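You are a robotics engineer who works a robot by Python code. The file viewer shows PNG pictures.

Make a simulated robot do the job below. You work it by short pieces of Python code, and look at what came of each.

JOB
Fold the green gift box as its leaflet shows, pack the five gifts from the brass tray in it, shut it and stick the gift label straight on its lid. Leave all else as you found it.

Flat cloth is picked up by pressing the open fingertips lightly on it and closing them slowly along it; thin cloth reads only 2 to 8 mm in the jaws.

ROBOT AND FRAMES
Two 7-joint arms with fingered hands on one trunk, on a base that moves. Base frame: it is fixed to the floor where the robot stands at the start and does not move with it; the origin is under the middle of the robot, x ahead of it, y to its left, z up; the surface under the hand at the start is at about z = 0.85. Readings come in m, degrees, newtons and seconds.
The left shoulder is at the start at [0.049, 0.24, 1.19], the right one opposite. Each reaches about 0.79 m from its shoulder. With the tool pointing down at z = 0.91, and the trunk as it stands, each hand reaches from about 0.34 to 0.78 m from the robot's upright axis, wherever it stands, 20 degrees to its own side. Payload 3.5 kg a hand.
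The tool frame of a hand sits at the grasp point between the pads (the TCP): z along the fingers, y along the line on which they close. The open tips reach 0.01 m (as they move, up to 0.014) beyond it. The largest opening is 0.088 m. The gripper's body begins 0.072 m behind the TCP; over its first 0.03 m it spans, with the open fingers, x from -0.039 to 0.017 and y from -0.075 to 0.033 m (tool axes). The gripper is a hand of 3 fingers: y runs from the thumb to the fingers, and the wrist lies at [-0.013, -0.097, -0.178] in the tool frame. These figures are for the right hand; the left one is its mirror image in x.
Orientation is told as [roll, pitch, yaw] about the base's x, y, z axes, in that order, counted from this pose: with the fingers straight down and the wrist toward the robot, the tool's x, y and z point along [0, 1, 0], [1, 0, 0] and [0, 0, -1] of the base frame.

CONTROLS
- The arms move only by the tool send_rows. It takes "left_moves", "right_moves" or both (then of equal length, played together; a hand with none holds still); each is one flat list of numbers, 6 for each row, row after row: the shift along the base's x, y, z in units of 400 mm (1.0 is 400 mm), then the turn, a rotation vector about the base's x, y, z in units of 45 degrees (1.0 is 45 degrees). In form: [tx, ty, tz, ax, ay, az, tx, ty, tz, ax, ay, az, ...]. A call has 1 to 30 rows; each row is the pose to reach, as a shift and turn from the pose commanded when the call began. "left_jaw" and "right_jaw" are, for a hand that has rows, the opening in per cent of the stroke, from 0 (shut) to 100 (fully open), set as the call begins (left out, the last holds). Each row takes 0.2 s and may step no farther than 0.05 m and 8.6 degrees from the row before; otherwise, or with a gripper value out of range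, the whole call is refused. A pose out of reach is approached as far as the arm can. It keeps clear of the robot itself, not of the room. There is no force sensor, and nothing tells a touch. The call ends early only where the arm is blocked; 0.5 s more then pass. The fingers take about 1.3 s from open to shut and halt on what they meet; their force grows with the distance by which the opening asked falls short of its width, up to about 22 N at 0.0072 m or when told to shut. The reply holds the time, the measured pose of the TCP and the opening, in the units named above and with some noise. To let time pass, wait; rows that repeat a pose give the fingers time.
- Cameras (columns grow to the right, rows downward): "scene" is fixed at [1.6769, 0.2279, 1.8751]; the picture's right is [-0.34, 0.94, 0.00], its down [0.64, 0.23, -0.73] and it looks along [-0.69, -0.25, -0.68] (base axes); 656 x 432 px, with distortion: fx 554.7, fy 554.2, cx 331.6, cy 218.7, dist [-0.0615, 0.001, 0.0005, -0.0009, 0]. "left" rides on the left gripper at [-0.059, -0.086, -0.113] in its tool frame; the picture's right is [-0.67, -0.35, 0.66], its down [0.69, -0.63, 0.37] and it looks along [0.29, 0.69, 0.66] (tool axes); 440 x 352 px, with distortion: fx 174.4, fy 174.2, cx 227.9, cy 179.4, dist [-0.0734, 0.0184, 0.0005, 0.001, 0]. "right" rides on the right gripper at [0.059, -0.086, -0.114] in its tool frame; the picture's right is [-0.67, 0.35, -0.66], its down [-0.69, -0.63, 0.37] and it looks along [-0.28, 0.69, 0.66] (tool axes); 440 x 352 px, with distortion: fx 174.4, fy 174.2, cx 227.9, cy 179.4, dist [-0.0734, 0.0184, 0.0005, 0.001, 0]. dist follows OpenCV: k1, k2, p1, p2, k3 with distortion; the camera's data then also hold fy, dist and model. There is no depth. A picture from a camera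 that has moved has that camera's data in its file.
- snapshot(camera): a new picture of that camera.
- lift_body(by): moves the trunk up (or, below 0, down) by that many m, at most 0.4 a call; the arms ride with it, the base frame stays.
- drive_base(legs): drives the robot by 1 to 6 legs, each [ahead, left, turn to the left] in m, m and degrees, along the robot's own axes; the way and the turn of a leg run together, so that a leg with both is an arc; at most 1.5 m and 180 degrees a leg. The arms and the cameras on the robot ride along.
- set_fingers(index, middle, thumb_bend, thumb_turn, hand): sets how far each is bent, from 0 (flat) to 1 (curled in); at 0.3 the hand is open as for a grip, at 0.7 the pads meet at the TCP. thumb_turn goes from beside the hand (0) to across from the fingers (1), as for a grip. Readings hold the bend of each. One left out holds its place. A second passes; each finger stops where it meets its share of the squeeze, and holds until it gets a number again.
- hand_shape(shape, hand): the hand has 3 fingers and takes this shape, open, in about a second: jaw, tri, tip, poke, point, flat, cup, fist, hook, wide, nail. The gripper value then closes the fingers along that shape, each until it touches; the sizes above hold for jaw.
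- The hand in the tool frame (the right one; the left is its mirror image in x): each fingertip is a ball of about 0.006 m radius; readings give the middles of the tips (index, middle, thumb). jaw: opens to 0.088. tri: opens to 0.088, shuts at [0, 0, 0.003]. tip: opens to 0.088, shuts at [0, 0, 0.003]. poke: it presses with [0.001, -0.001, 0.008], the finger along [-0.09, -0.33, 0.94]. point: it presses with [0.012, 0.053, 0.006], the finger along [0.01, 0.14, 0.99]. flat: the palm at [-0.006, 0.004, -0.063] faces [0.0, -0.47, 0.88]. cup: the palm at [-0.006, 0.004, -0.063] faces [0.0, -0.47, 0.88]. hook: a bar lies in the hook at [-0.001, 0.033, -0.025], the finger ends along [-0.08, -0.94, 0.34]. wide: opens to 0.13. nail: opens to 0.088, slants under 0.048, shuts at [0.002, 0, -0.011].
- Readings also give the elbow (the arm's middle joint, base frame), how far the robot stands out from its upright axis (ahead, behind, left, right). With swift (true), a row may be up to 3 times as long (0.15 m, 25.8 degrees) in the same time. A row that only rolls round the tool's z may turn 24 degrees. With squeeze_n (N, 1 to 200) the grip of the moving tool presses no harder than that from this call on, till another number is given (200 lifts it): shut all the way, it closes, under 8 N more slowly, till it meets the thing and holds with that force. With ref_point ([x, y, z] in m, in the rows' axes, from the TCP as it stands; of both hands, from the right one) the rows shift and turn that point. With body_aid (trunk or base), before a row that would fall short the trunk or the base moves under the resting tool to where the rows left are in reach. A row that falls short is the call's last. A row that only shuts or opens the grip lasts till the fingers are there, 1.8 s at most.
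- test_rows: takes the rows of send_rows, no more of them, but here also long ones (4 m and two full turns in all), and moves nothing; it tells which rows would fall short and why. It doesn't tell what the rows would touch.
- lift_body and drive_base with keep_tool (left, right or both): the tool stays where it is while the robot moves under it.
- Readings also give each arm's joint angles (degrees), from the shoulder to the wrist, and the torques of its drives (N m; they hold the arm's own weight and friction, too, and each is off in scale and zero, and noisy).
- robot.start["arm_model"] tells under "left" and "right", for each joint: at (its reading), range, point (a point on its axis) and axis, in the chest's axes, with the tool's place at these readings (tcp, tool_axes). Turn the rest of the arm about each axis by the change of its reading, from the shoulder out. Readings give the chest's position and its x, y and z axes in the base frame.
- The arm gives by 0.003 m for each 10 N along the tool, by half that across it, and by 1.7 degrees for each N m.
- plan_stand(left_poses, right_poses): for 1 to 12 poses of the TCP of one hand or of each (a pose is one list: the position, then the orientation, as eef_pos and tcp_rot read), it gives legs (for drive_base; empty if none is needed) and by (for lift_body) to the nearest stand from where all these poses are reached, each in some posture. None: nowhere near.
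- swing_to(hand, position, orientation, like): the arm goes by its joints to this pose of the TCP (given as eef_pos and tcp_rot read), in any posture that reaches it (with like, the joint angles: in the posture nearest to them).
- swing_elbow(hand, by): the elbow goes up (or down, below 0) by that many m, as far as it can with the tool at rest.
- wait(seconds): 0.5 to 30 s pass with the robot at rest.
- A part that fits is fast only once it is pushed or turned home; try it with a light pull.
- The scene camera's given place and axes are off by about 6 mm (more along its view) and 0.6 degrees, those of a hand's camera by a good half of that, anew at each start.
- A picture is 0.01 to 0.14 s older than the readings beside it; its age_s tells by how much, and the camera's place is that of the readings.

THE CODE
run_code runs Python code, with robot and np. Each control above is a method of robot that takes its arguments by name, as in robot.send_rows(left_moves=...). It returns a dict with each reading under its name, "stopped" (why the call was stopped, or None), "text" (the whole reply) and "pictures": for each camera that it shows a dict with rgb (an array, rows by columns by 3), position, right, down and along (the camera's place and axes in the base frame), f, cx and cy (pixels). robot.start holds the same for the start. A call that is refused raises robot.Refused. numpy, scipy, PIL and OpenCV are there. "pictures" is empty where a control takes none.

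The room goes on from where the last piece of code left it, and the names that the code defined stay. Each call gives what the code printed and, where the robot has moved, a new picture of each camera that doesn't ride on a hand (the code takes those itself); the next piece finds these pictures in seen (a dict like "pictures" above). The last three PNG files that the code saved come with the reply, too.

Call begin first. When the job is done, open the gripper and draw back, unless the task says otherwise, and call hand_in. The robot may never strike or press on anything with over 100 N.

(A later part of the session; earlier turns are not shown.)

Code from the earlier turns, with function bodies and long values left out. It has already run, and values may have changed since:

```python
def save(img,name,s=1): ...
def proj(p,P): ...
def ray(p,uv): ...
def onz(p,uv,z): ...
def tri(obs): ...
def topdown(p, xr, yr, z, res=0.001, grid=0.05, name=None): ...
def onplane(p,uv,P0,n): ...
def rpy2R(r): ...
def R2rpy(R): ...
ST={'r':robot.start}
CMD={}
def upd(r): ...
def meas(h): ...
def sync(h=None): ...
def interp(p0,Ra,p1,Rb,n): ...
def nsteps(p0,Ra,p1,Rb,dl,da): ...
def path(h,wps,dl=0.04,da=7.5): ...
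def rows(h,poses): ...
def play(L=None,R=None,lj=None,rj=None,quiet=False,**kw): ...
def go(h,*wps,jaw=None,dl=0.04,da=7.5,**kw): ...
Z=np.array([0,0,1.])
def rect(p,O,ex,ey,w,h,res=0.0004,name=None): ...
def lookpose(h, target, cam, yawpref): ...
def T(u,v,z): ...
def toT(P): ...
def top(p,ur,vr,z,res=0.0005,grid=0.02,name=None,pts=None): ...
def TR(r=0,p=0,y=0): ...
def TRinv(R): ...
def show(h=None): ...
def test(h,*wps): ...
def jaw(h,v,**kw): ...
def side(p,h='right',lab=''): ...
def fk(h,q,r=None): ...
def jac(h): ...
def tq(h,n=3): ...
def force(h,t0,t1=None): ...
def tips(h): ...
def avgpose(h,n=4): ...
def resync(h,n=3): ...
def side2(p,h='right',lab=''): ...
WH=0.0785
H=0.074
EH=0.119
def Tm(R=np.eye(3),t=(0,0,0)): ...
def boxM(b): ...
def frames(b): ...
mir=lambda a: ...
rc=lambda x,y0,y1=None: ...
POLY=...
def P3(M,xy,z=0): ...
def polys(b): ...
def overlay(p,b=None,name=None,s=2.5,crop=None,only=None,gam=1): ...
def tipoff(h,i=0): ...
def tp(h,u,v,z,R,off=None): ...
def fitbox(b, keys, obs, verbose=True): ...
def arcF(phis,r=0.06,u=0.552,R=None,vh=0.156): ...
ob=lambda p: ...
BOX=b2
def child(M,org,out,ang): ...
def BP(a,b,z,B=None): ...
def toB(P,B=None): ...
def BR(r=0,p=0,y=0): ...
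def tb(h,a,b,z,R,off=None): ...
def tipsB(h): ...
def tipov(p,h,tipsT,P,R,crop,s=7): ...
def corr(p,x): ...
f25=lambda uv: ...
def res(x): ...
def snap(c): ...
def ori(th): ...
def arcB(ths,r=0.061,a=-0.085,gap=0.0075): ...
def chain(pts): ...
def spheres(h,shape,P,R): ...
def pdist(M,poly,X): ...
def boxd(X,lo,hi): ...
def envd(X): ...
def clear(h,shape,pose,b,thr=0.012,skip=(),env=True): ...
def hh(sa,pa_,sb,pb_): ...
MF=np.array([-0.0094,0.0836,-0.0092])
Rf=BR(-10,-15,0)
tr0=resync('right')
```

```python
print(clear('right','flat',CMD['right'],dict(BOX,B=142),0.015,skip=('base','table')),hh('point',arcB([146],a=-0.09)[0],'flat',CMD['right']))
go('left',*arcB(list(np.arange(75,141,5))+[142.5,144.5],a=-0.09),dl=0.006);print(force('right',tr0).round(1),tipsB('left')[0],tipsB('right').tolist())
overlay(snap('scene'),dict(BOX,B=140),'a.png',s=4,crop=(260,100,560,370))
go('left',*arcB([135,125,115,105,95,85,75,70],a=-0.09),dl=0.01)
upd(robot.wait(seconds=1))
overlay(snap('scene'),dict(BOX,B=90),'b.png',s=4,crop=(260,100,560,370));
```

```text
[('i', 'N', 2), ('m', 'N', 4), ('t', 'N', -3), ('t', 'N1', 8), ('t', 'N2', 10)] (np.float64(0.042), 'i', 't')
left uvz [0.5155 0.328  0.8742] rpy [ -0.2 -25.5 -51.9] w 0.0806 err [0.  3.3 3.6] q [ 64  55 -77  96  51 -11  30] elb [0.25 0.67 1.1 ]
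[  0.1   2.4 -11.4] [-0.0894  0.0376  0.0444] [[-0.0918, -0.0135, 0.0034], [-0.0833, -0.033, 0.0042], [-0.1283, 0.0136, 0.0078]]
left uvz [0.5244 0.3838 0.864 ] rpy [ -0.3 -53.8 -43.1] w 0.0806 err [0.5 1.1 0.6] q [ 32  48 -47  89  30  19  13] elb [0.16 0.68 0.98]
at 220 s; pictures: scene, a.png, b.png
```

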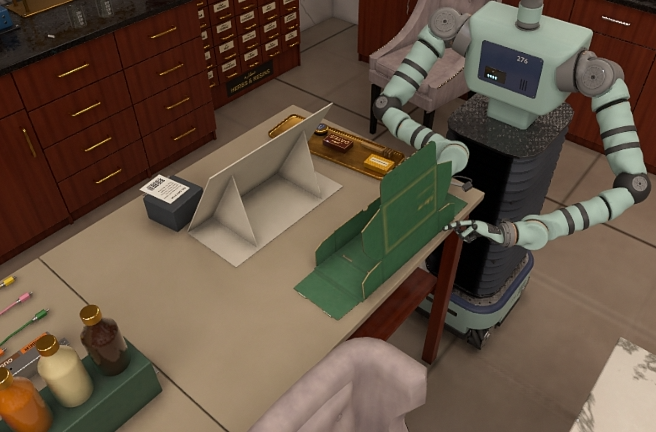

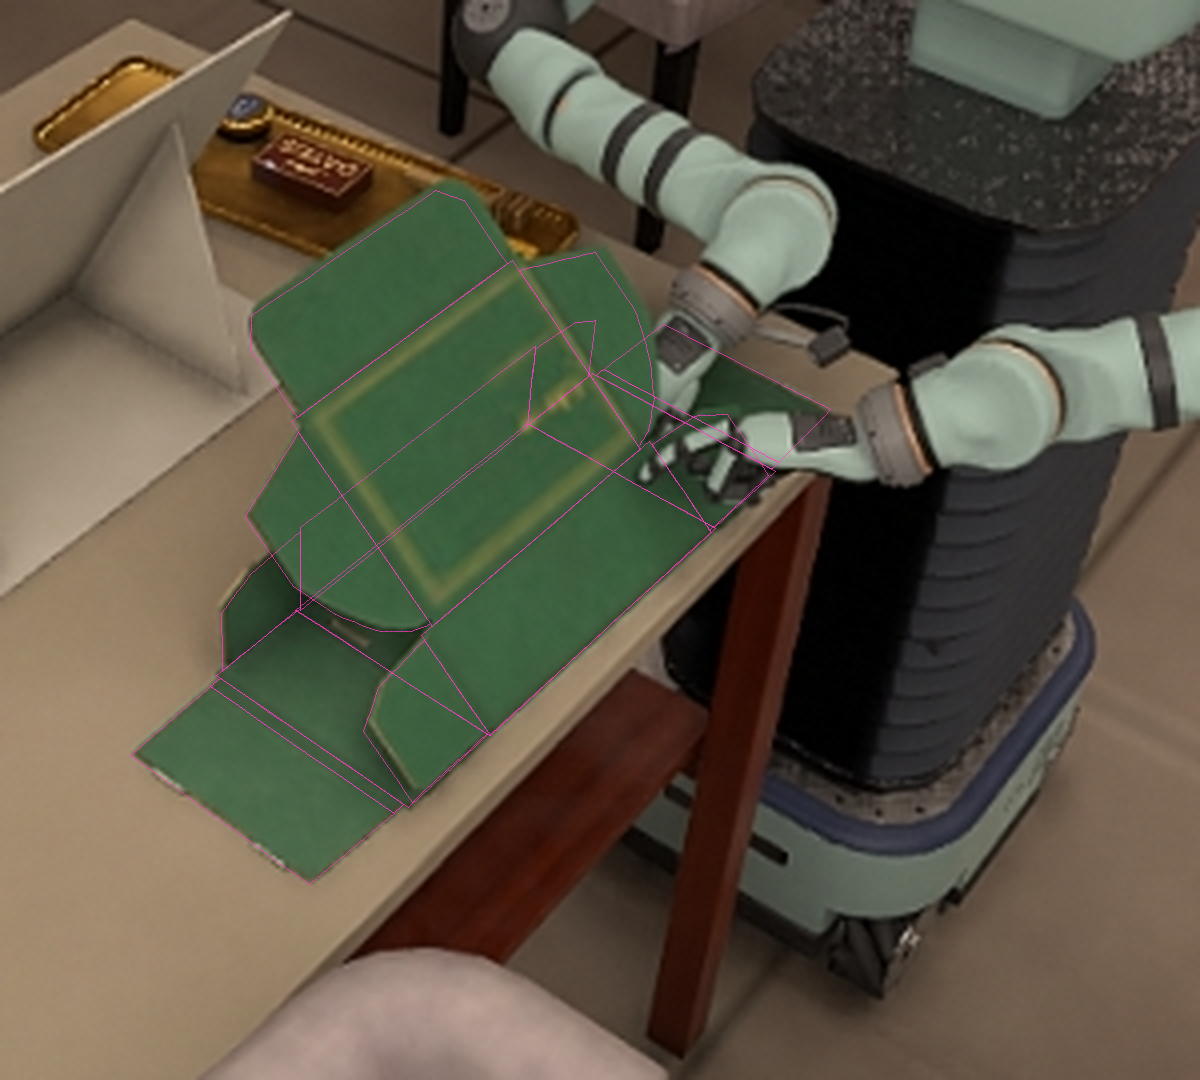

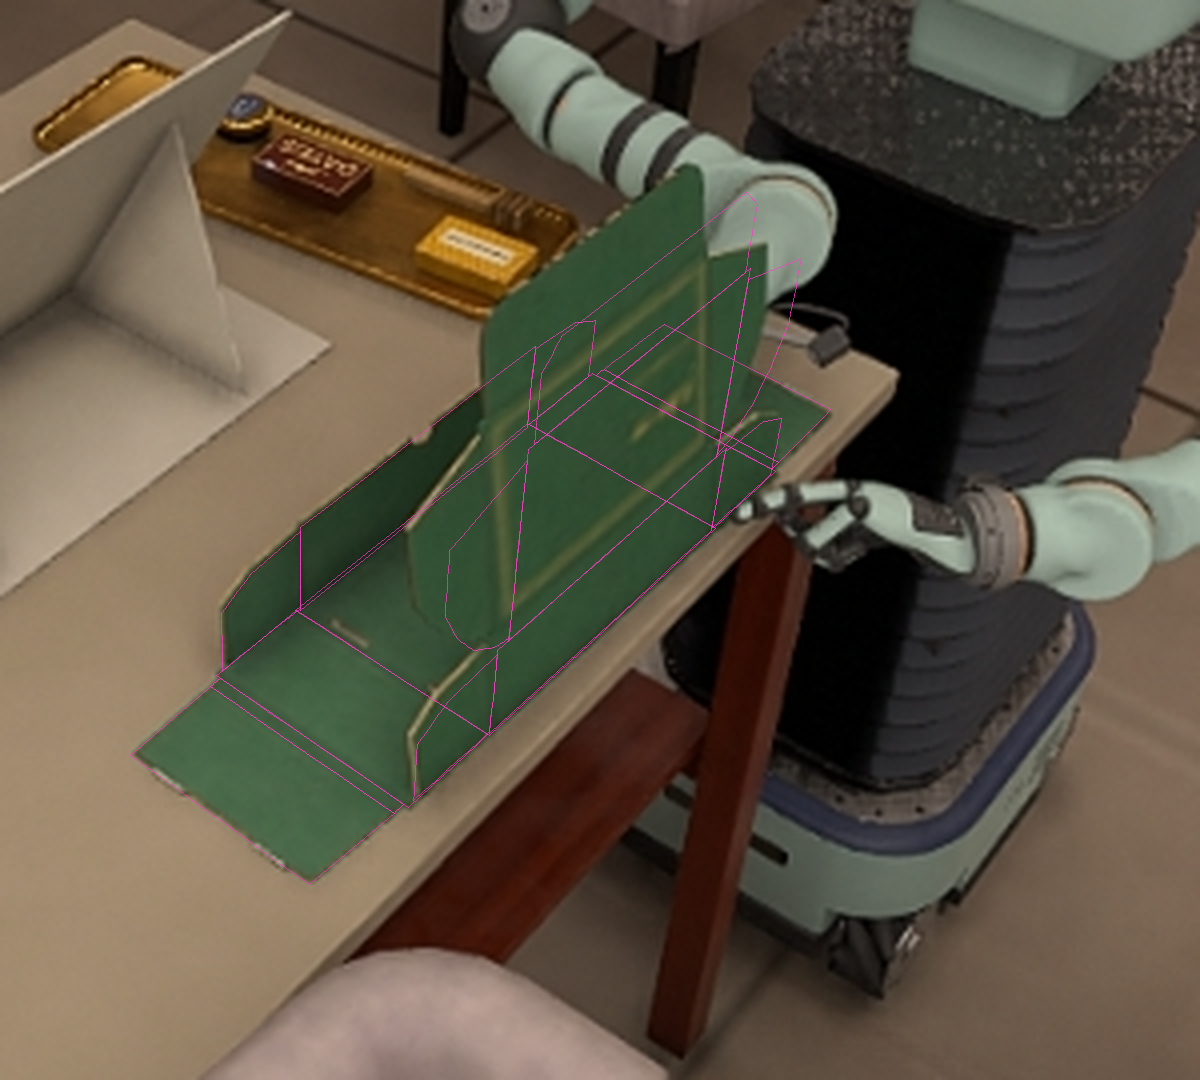

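```python
BOX['B']=98
def earpt(ear,phi,r,gap=0.0075):
    sa=-1 if ear[1]=='n' else 1; sb=1 if ear[0]=='B' else -1
    t=np.radians(phi)
    d=np.array([sa*np.cos(t),-sb*np.sin(t)]);n=np.array([sa*np.sin(t),sb*np.cos(t)])
    return np.array([sa*EH,sb*WH])+r*d+gap*n
def poseBn(phi,r=0.056,z=0.022,gap=0.0075):
    a,b=earpt('Bn',phi,r,gap)
    return tb('left',a,b,z,BR(0,-15,np.interp(phi,[0,60,135],[-35,-20,8])))
hold=(BP(0.01,-0.02,0.002),BR(0,0,45))
print(clear('right','jaw',hold,dict(BOX,Bn=135),0.02,skip=('base','table')))
for phi in [0,20,45,70,90,110,135,145]:
    print(phi,clear('left','point',poseBn(phi),dict(BOX,Bn=phi,B=93),0.012),hh('point',poseBn(phi),'jaw',hold))
test('left',poseBn(0,gap=0.02),*[poseBn(x) for x in range(0,140,10)]);
```

```text
[('wrist', 'F', 18), ('palm', 'F', 19), ('t', 'F', 16)]
0 [('i', 'Bn', 1)] (np.float64(0.151), 'i', 'cam')
20 [('i', 'Bn', 1)] (np.float64(0.137), 'i', 'cam')
45 [('i', 'Bn', 1)] (np.float64(0.117), 'i', 'cam')
70 [('i', 'Bn', 0)] (np.float64(0.096), 'i', 'cam')
90 [('i', 'Bn', 0)] (np.float64(0.081), 'i', 'cam')
110 [('i', 'Bn', -1)] (np.float64(0.069), 'palm', 'cam')
135 [('i', 'Bn', -1)] (np.float64(0.06), 'palm', 'cam')
145 [('palm', 'B', 9), ('palm', 'Bn', 10), ('palm', 'Dn', 7), ('i', 'Bn', -1), ('m', 'B', 10), ('m', 'Bn', 7), ('m', 'Dn', 9)] (np.float64(0.063), 'palm', 'cam')
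left hand would fall short: row 10, 11, 12, 13, 14, 15, 16 (row 10: the arm would meet the other arm; short by 0.005 m and 2.0 degrees; the last pose is in reach with the trunk moved by -0.05 m; with body_aid the robot looks for a place from which the rows are in reach)
at 220 s; pictures: scene
```

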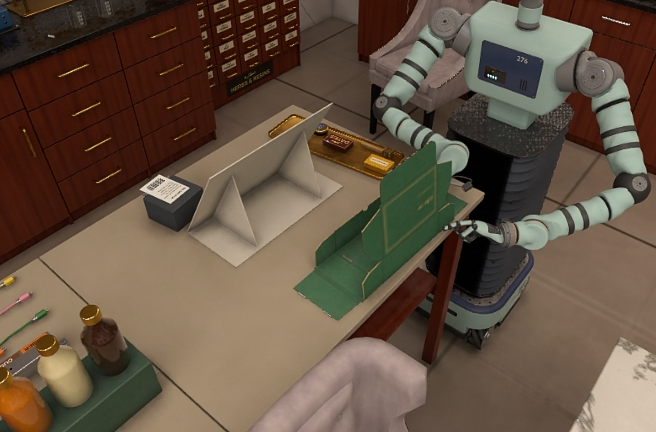

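```python
SHP={'left':'point','right':'flat'}
def chk(h,*wps,b=None,shape=None,thr=0.008,skip=(),other=True):
    worst={}
    for ps in path(h,wps,0.015,6):
        for k,n,d in clear(h,shape or SHP[h],ps,b or BOX,thr,skip):
            worst[(k,n)]=min(d,worst.get((k,n),99))
        if other:
            o='left' if h=='right' else 'right'
            d=hh(shape or SHP[h],ps,SHP[o],CMD[o]) if h=='left' else hh(SHP[o],CMD[o],shape or SHP[h],ps)
            if d[0]<thr:worst[('hand',)]=min(round(d[0]*1000),worst.get(('hand',),99))
    return worst
def gs(h,*wps,skip=(),lim=2,b=None,**kw):
    w=chk(h,*wps,skip=skip,b=b)
    if w:print('near',h,w)
    if any(d<lim for d in w.values()): raise Exception('path not clear')
    return go(h,*wps,**kw)
def shape(h,s):
    upd(robot.hand_shape(shape=s,hand=h));SHP[h]={'tri':'jaw','wide':'jaw'}.get(s,s)
def foreclear(h):
    e=np.array(ST['r'][h+'_elbow']);p,R=meas(h);w=p+R@np.array([-0.013*(1 if h=='right' else -1),-0.097,-0.178])
    X=np.linspace(e,w,15);f=frames(BOX);D=envd(X);D.update({n:pdist(f[n],POLY[n],X) for n in POLY})
    return {k:round((d.min()-0.048)*1000) for k,d in D.items() if d.min()<0.1}
go('right',tb('right',-0.085,-0.035,0.02,Rf,MF),dl=0.01,quiet=True)
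gs('right',(BP(-0.15,-0.02,0.09),BR(0,0,10)))
shape('right','jaw')
gs('right',(BP(-0.06,-0.03,0.11),BR(0,0,45)),(BP(0.01,-0.018,0.08),BR(0,0,45)),(BP(0.01,-0.018,0.03),BR(0,0,45)))
print(foreclear('right'))
tr0=resync('right')
go('right',(BP(0.01,-0.018,0.003),BR(0,0,45)),dl=0.005);print(force('right',tr0),tipsB('right'))
test('left',poseBn(0,gap=0.02),*[poseBn(x) for x in range(0,140,10)]);
overlay(snap('right'),BOX,'b.png');
```

```text
right uvz [0.473  0.2279 0.9431] rpy [0.1 0.  7.7] w 0.0 err [-0.4 -0.7  0.1] q [  62   27  -48  106   68 -116   99] elb [ 0.29 -0.05  1.03]
right uvz [0.6341 0.2249 0.8809] rpy [ 0.2  0.  42.8] w 0.0881 err [ 0.8  0.6 -2.1] q [ 73  15 -39  42  77 -66   3] elb [0.31 0.02 1.07]
{}
resync right [ 1.1  0.4 -2.2]
right uvz [0.6322 0.224  0.8609] rpy [ 0.  -0.8 42.8] w 0.0876 err [-1.1 -0.3  4.9] q [ 72  14 -39  39  75 -62   0] elb [0.31 0.02 1.06]
[-1.5448685   0.0656368  -7.76525819] [[ 0.0405  0.0213  0.0074]
 [ 0.0516  0.0108  0.0058]
 [-0.026  -0.0541  0.0067]]
every row is in reach
at 230 s; pictures: scene, b.png
```

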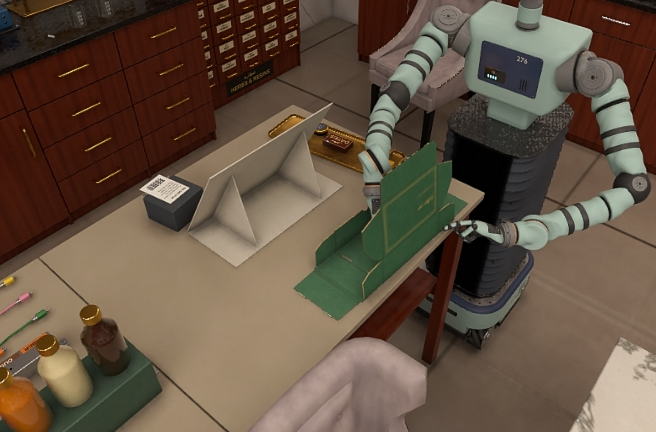

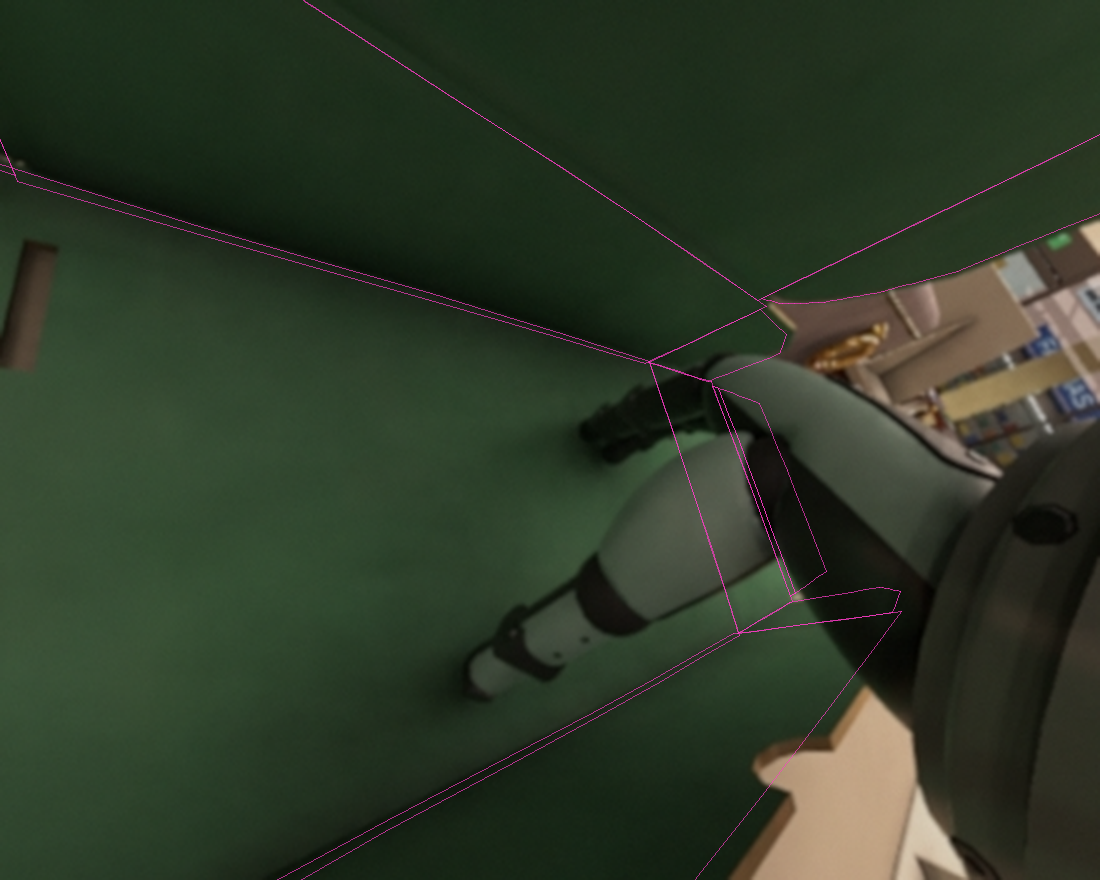

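```python
gs('left',tb('left',-0.17,0.12,0.035,BR(0,-25,-38)),poseBn(0,gap=0.02),dl=0.02)
tl0=resync('left')
go('left',*[poseBn(x) for x in range(0,61,6)],dl=0.006);print(tipsB('left')[0],force('left',tl0))
overlay(snap('left'),dict(BOX,Bn=60,B=93),'a.png',gam=0.7);overlay(snap('scene'),dict(BOX,Bn=60,B=93),'b.png',s=4,crop=(260,100,560,370));
```

```text
left uvz [0.4189 0.3895 0.8632] rpy [  0.3 -14.9 -36.8] w 0.0806 err [-0.6  1.   1.9] q [ 28  54 -39 122  48 -56  42] elb [0.14 0.71 1.  ]
resync left [-0.4  1.1  2.2]
left uvz [0.4282 0.3116 0.8628] rpy [ -0.3 -14.9 -22.5] w 0.0806 err [-0.9 -1.4  1.5] q [ 30  32 -41 120  33 -82  63] elb [0.16 0.62 0.93]
[-0.1549  0.0319  0.0234] [ 2.72355213 -8.05950123 -1.51645616]
at 239 s; pictures: scene, a.png, b.png
```

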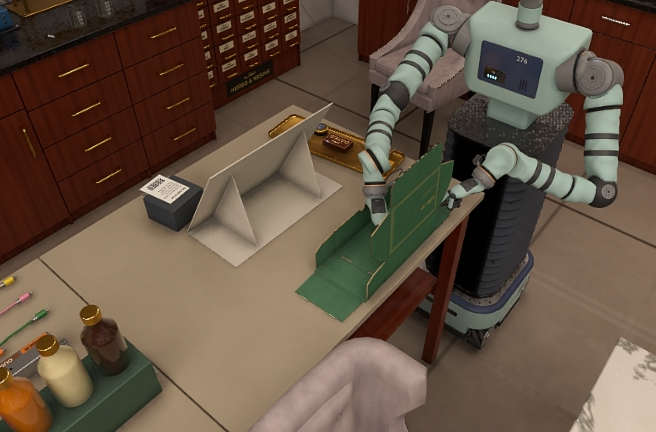

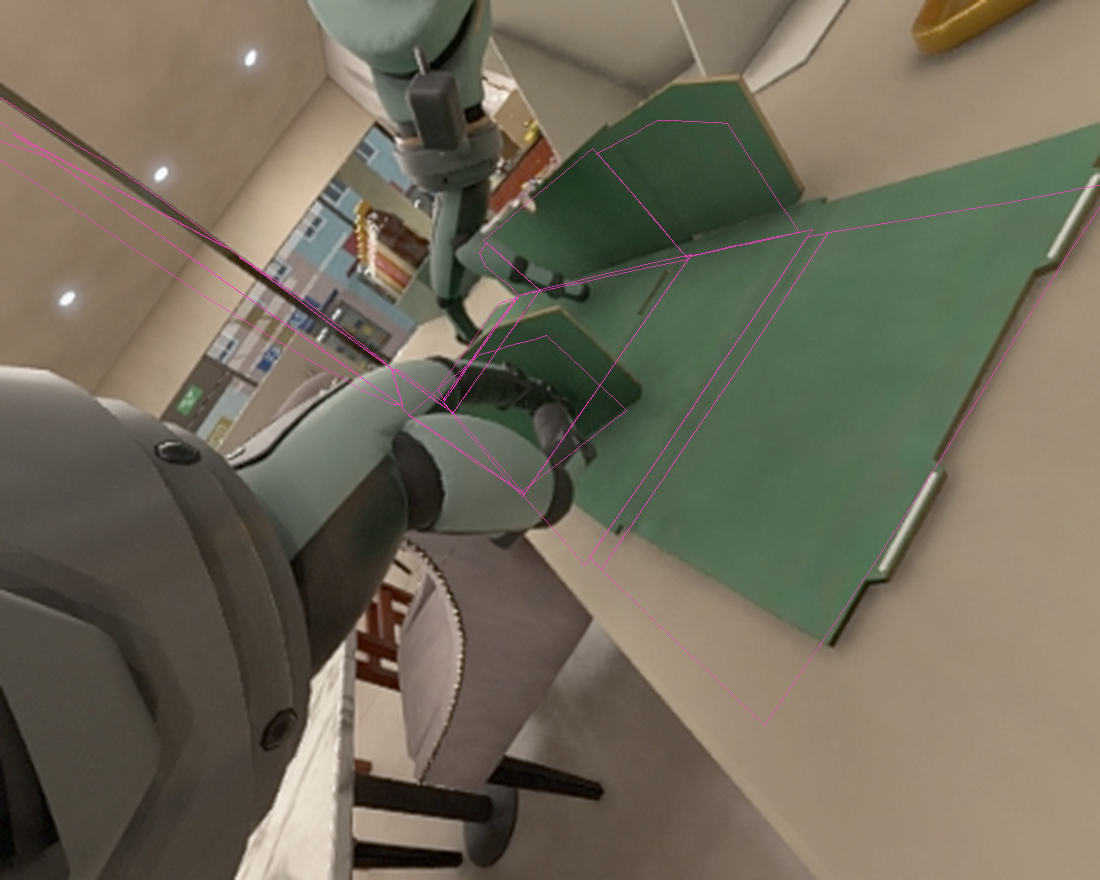

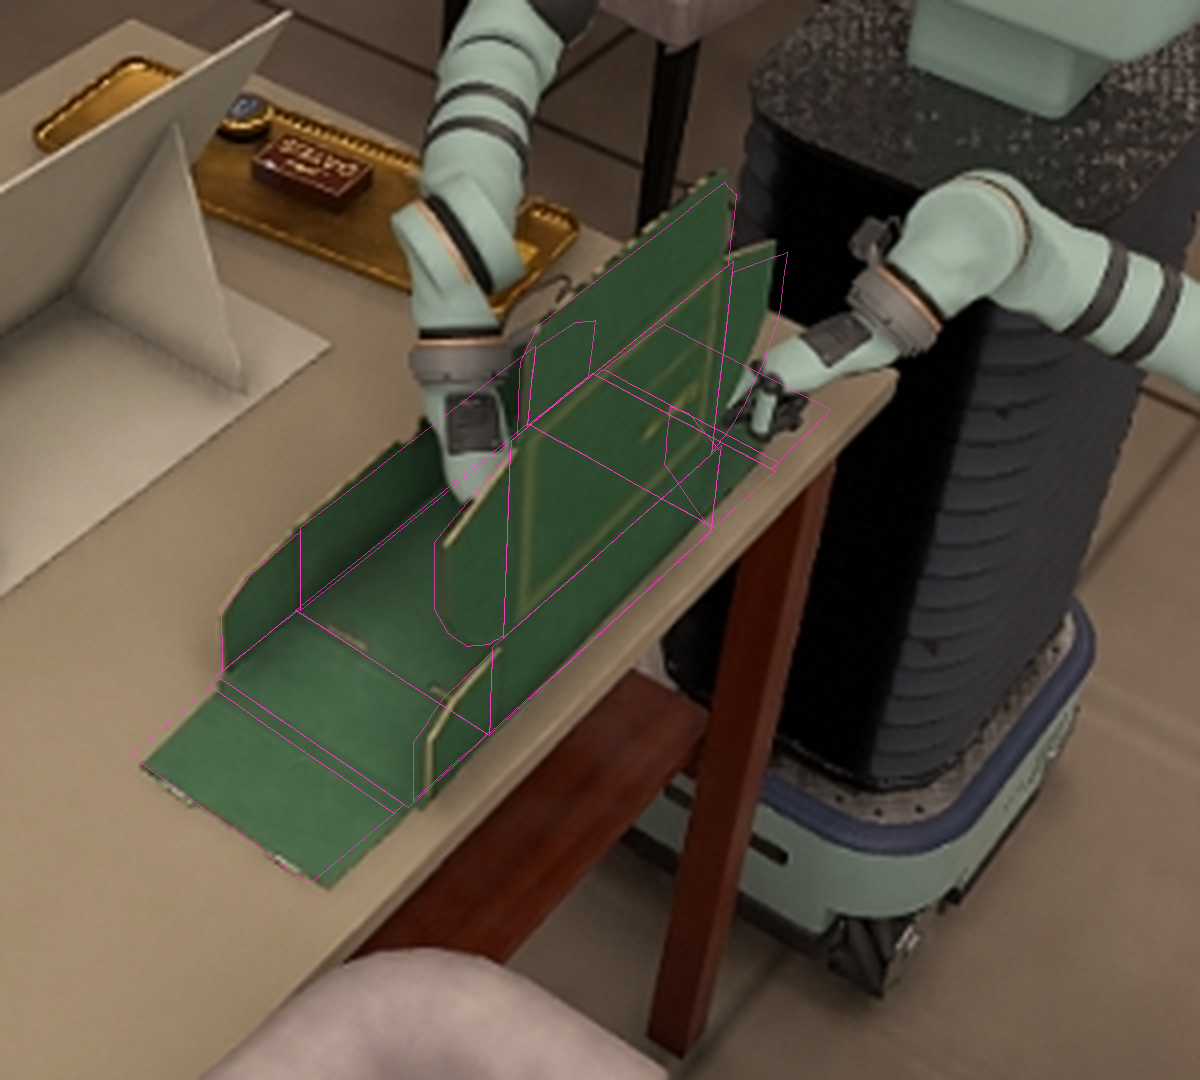

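```python
pl=snap('left');ps=snap('scene')
sc=lambda x,y:((x/4+260)*2.5,(y/4+100)*2.5)
BOX=fitbox(dict(BOX,Bn=60,B=93),['u','v','yaw','F','Bn','B'],[(pl,'N2',(0.072,-0.0715),(832,641),2.5),(pl,'N',(0.075,0.0775),(825,198),2.5),(pl,'Fn',(0.072,0.053),(738,80),2.5),(pl,'F',(H,-EH),(607,128),2.5),(pl,'Bn',(0.072,-0.053),(555,314),2.5),(pl,'Bn',(0.072,-0.002),(640,393),2.5),
 (pl,'base',(-0.115,-0.056),(667,270),2.5),(ps,'X2',(0.072,-0.0715),sc(140,768),2.5),(ps,'X2',(0.072,0.0715),sc(329,887),2.5),(ps,'Dn',(0.065,-0.122),sc(773,241),2.5),(ps,'Df',(0.065,0.122),sc(446,546),2.5)])
go('right',(CMD['right'][0]-0.003*Z,None),dl=0.002);print(force('right',tr0))
go('left',*[poseBn(x) for x in range(62,134,6)],dl=0.006);print(tipsB('left')[0],force('left',tl0))
pa=snap('left');overlay(pa,dict(BOX,Bn=128),'a.png',gam=0.7)
go('left',*[poseBn(x) for x in range(120,59,-10)],dl=0.01)
pb=snap('left');overlay(pb,dict(BOX,Bn=85),'b.png',gam=0.7);
```

```text
{'u': np.float64(0.6259), 'v': np.float64(0.2361), 'yaw': np.float64(1.008), 'F': np.float64(85.9895), 'Bn': np.float64(51.7386), 'B': np.float64(90.9353)} res [-0.  -0.  -2.1  0.7  2.5  3.3  0.4 -1.   2.5  0.3  1.9 -0.6  0.5  0.4 -1.3  0.2 -1.3  1.1  0.8  0.9  1.6  0.6]
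right uvz [0.6321 0.2227 0.8604] rpy [-0.1 -1.5 42.6] w 0.0854 err [-1.1 -1.6  7.4] q [ 71  14 -39  40  75 -61   0] elb [0.31 0.02 1.06]
[ -1.82444199   1.96673191 -13.66631266]
left uvz [0.4831 0.2711 0.8602] rpy [  0.  -14.9   6. ] w 0.0808 err [ 0.4  0.6 -1.1] q [  39   11  -43  100   19 -105   92] elb [0.2  0.5  0.92]
[-0.0909  0.0289  0.02  ] [  2.40944244 -11.32349296   0.45696631]
left uvz [0.4284 0.2949 0.8594] rpy [ -0.3 -15.  -18.7] w 0.0808 err [ 1.1 -0.2 -1.9] q [ 34  31 -47 119  30 -86  74] elb [0.18 0.61 0.94]
at 249 s; pictures: scene, a.png, b.png
```

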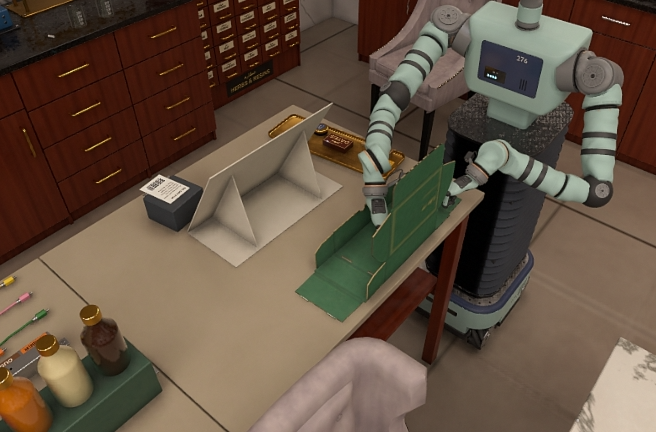

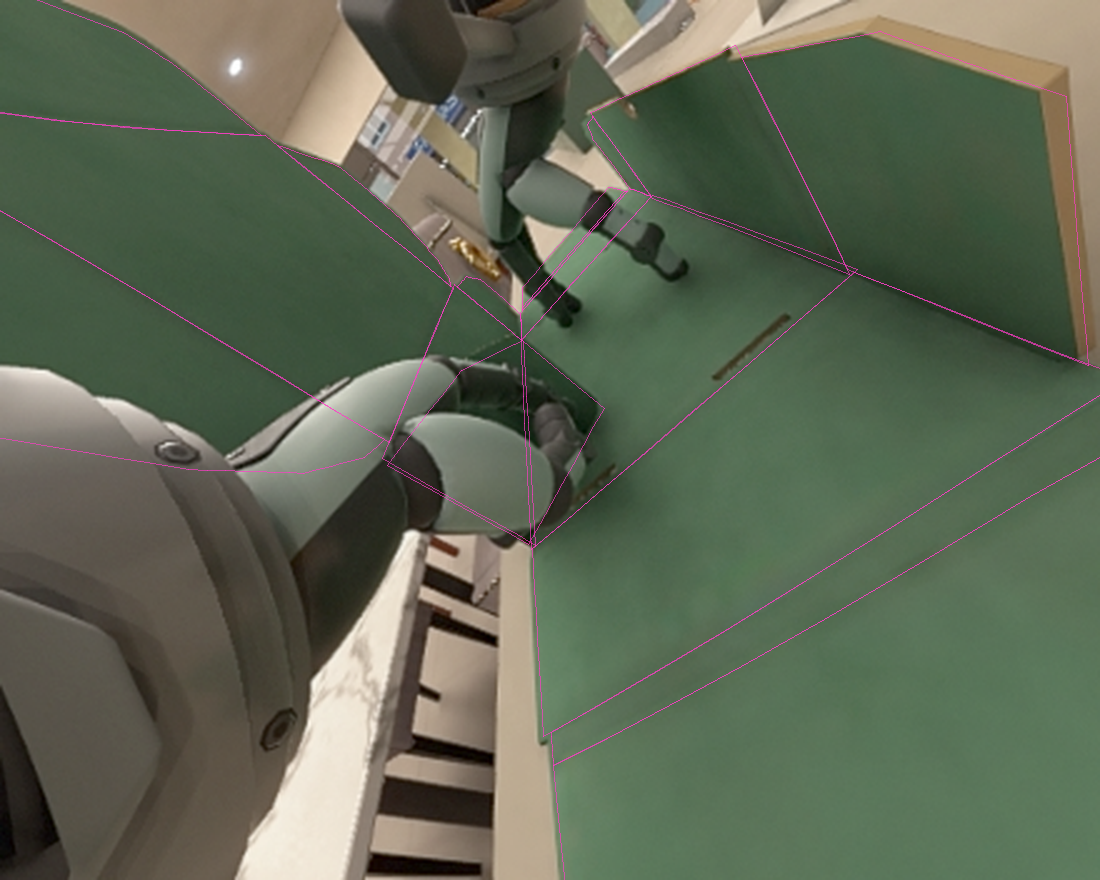

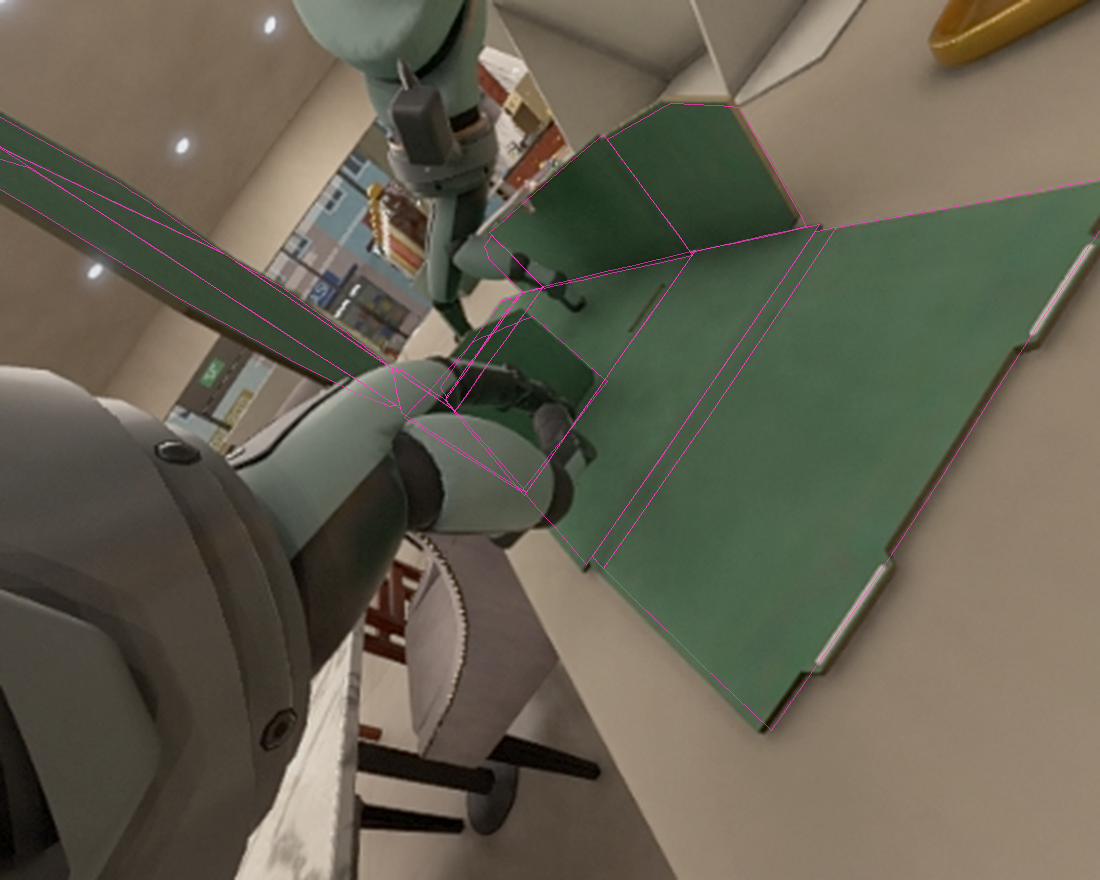

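```python
BOX.update(Bn=89,B=91)
gs('left',tb('left',-0.22,0.05,0.04,BR(0,-15,-25)),tb('left',-0.23,0.16,0.08,BR(-20,-10,-25)),dl=0.03)
shape('left','jaw')
Rb=BR(-45,0,0)
IDX={'left':np.array([-0.0044,0.0489,0.0021]),'right':np.array([0.0054,0.0493,0.002])}
def backstop(b,a=-0.05,z=0.014): return (BP(a,b,z),Rb)
gs('left',(BP(-0.15,0.17,0.07),Rb),backstop(0.12,z=0.03),backstop(0.10))
resync('left');print(tipsB('left'))
go('left',backstop(0.0895),dl=0.004);print(tipsB('left'))
go('right',(BP(0.01,-0.018,0.03),BR(0,0,45)),dl=0.01,quiet=True)
gs('right',(BP(0.0,-0.025,0.11),BR(0,0,45)),(BP(-0.12,-0.13,0.12),BR(25,0,5)))
shape('right','point')
def arcFb(ths,r=0.061,a=-0.05,gap=0.0075):
    o=[]
    for th in ths:
        t=np.radians(th);o.append(tb('right',a,-(WH+r*np.cos(t)+gap*np.sin(t)),-0.0015+r*np.sin(t)-gap*np.cos(t),BR(40,0,0)))
    return o
gs('right',*arcFb([70]));resync('right');print(foreclear('right'))
for th in (110,140):print(clear('right','point',arcFb([th])[0],dict(BOX,F=th)))
overlay(snap('right'),BOX,'b.png',gam=0.7);
```

```text
left uvz [0.3518 0.4248 0.9197] rpy [-20. -10. -24.] w 0.0808 err [ 1.1  1.6 -0.1] q [ 19  72 -28 135  66 -50  56] elb [0.09 0.76 1.07]
near left {('m', 'table'): 3}
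left uvz [0.5763 0.3361 0.8663] rpy [-45.   -0.1   0.9] w 0.0854 err [ 2.2  0.9 -0.7] q [ 46  36 -38  79  72 -43  59] elb [0.23 0.62 0.99]
resync left [ 2.1  1.  -0.8]
[[ 0.0018  0.096   0.0154]
 [ 0.0018  0.1054  0.0046]
 [-0.0977  0.1007  0.0122]]
left uvz [0.5726 0.3248 0.8663] rpy [-45.   -0.2   1.1] w 0.0854 err [-1.7  0.1 -0.7] q [ 46  35 -38  80  69 -44  61] elb [0.23 0.61 0.99]
[[-0.002   0.085   0.0155]
 [-0.002   0.0944  0.0047]
 [-0.1015  0.0893  0.0123]]
right uvz [0.5063 0.1026 0.9754] rpy [25.  -0.1  5.7] w 0.0881 err [-1.9 -1.4  2.4] q [ 47  49 -28 107  79 -82  75] elb [ 0.22 -0.18  1.04]
right uvz [0.5227 0.1163 0.9   ] rpy [40.   0.1  0.9] w 0.0001 err [-2.3 -2.   1.1] q [ 36  40 -26  98  72 -61  65] elb [ 0.18 -0.16  0.98]
resync right [-2.3 -2.   1.3]
{}
[('i', 'F', 0)]
[('i', 'F', 0)]
at 271 s; pictures: scene, b.png
```

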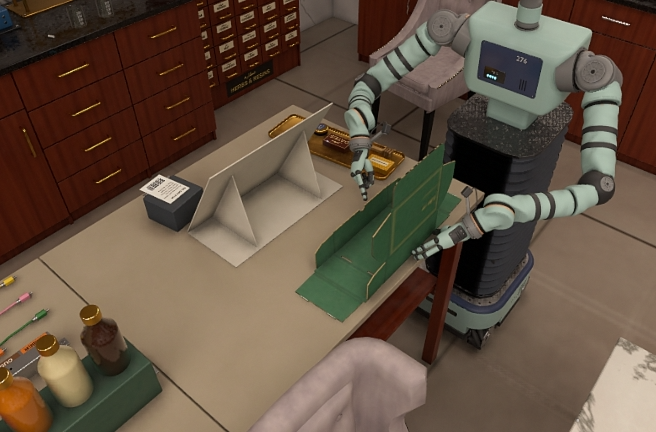

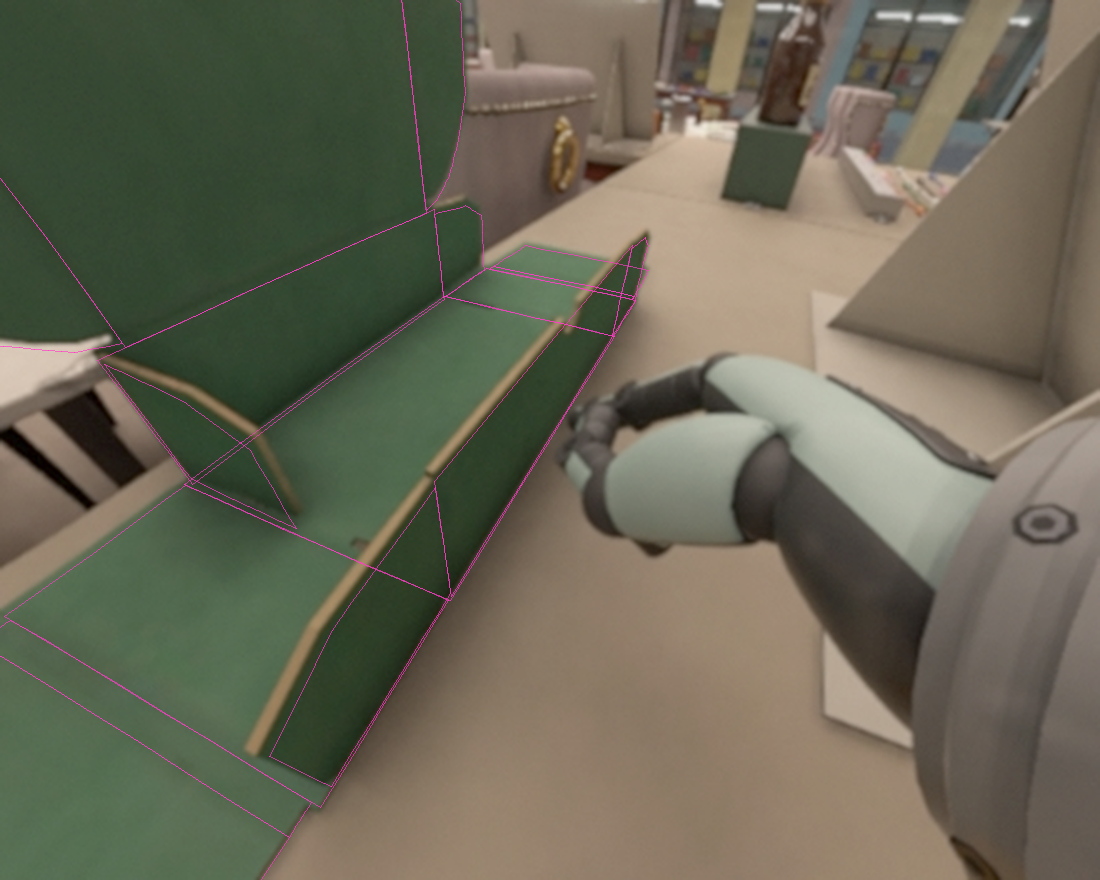

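```python
go('right',*arcFb(np.arange(76,137,4)),dl=0.006);print(tipsB('right')[0],tipsB('left').tolist())
pa=snap('right');overlay(pa,dict(BOX,F=134),'a.png',gam=0.7)
upd(robot.wait(seconds=10))
go('right',*arcFb([125,115,105,95,85,75,70]),dl=0.01)
pb=snap('right');overlay(pb,dict(BOX,F=90),'b.png',gam=0.7);
```

```text
right uvz [0.5259 0.1843 0.8924] rpy [40.  -0.1  0.9] w 0.0807 err [ 2.1 -0.6  0.5] q [ 40  32 -30  96  62 -63  72] elb [ 0.2  -0.11  0.96]
[-0.049  -0.0412  0.0473] [[-0.0096, 0.0843, 0.0148], [0.0005, 0.0963, 0.0056], [-0.099, 0.0909, 0.0132]]
right uvz [0.5248 0.1176 0.8989] rpy [39.9  0.1  1.1] w 0.0 err [-0.2 -0.7 -0. ] q [ 36  40 -25  97  72 -62  64] elb [ 0.19 -0.15  0.97]
at 288 s; pictures: scene, a.png, b.png
```

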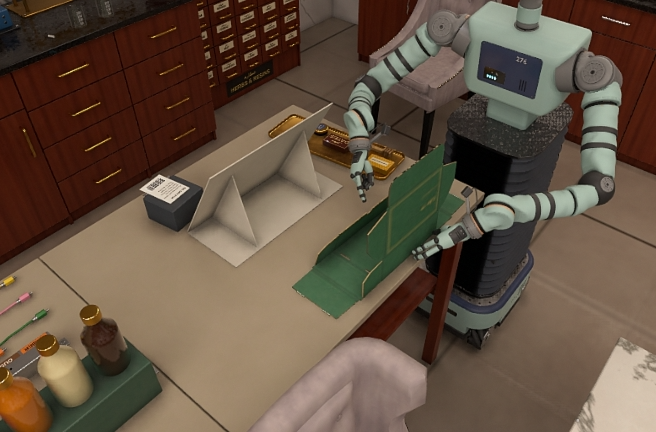

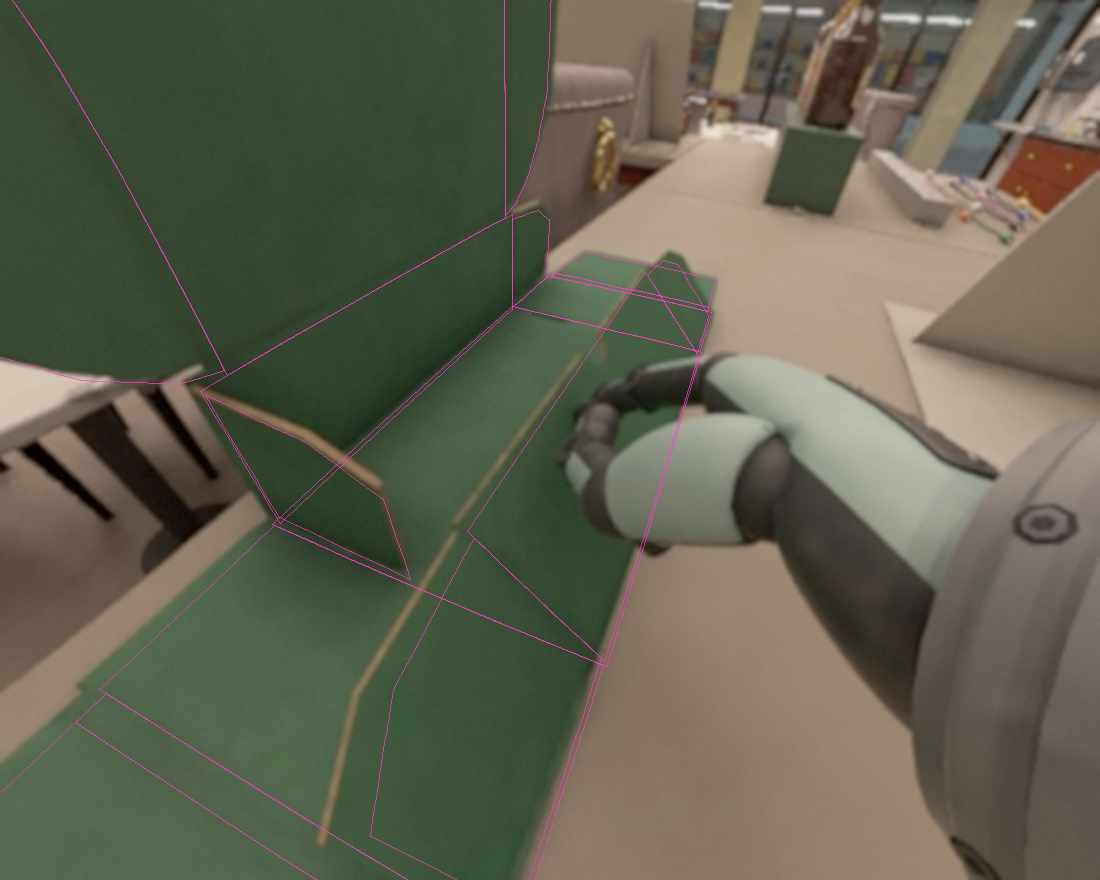

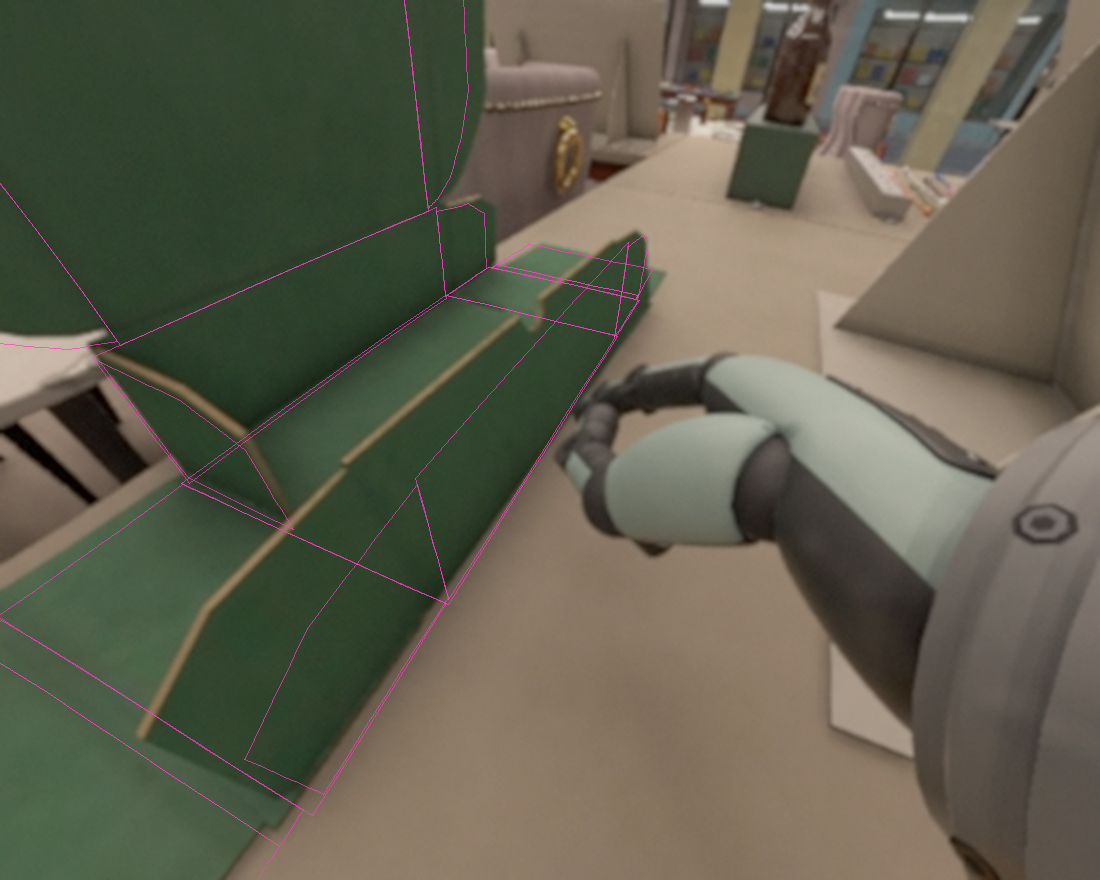

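```python
ps=snap('scene')
BOX=fitbox(dict(BOX,F=107),['u','v','yaw','F'],[(pb,'N',(0.075,0.0775),(275,826),2.5),(pb,'F',(H,-EH),(345,464),2.5),(pb,'Fn',(0.046,0.067),(206,606),2.5),(pb,'Fn',(0.072,0.053),(140,737),2.5),(pb,'F',(H,-0.01),(519,318),2.5),(pb,'F',(H,0.01),(541,300),2.5),(pb,'X2',(0.072,-0.0715),(667,271),2.5),(pb,'B',(H,EH),(95,349),2.5)])
overlay(ps,BOX,'a.png',s=4,crop=(260,100,560,370));overlay(pb,BOX,'b.png',gam=0.7);
```

```text
{'u': np.float64(0.6244), 'v': np.float64(0.2341), 'yaw': np.float64(-2.8905), 'F': np.float64(105.1477)} res [-3.8 -1.7 -3.2  2.5  2.8  1.   3.8 -0.4 -1.   2.  -1.8  2.7  1.4  2.1 -0.5  0.3]
at 288 s; pictures: a.png, b.png
```

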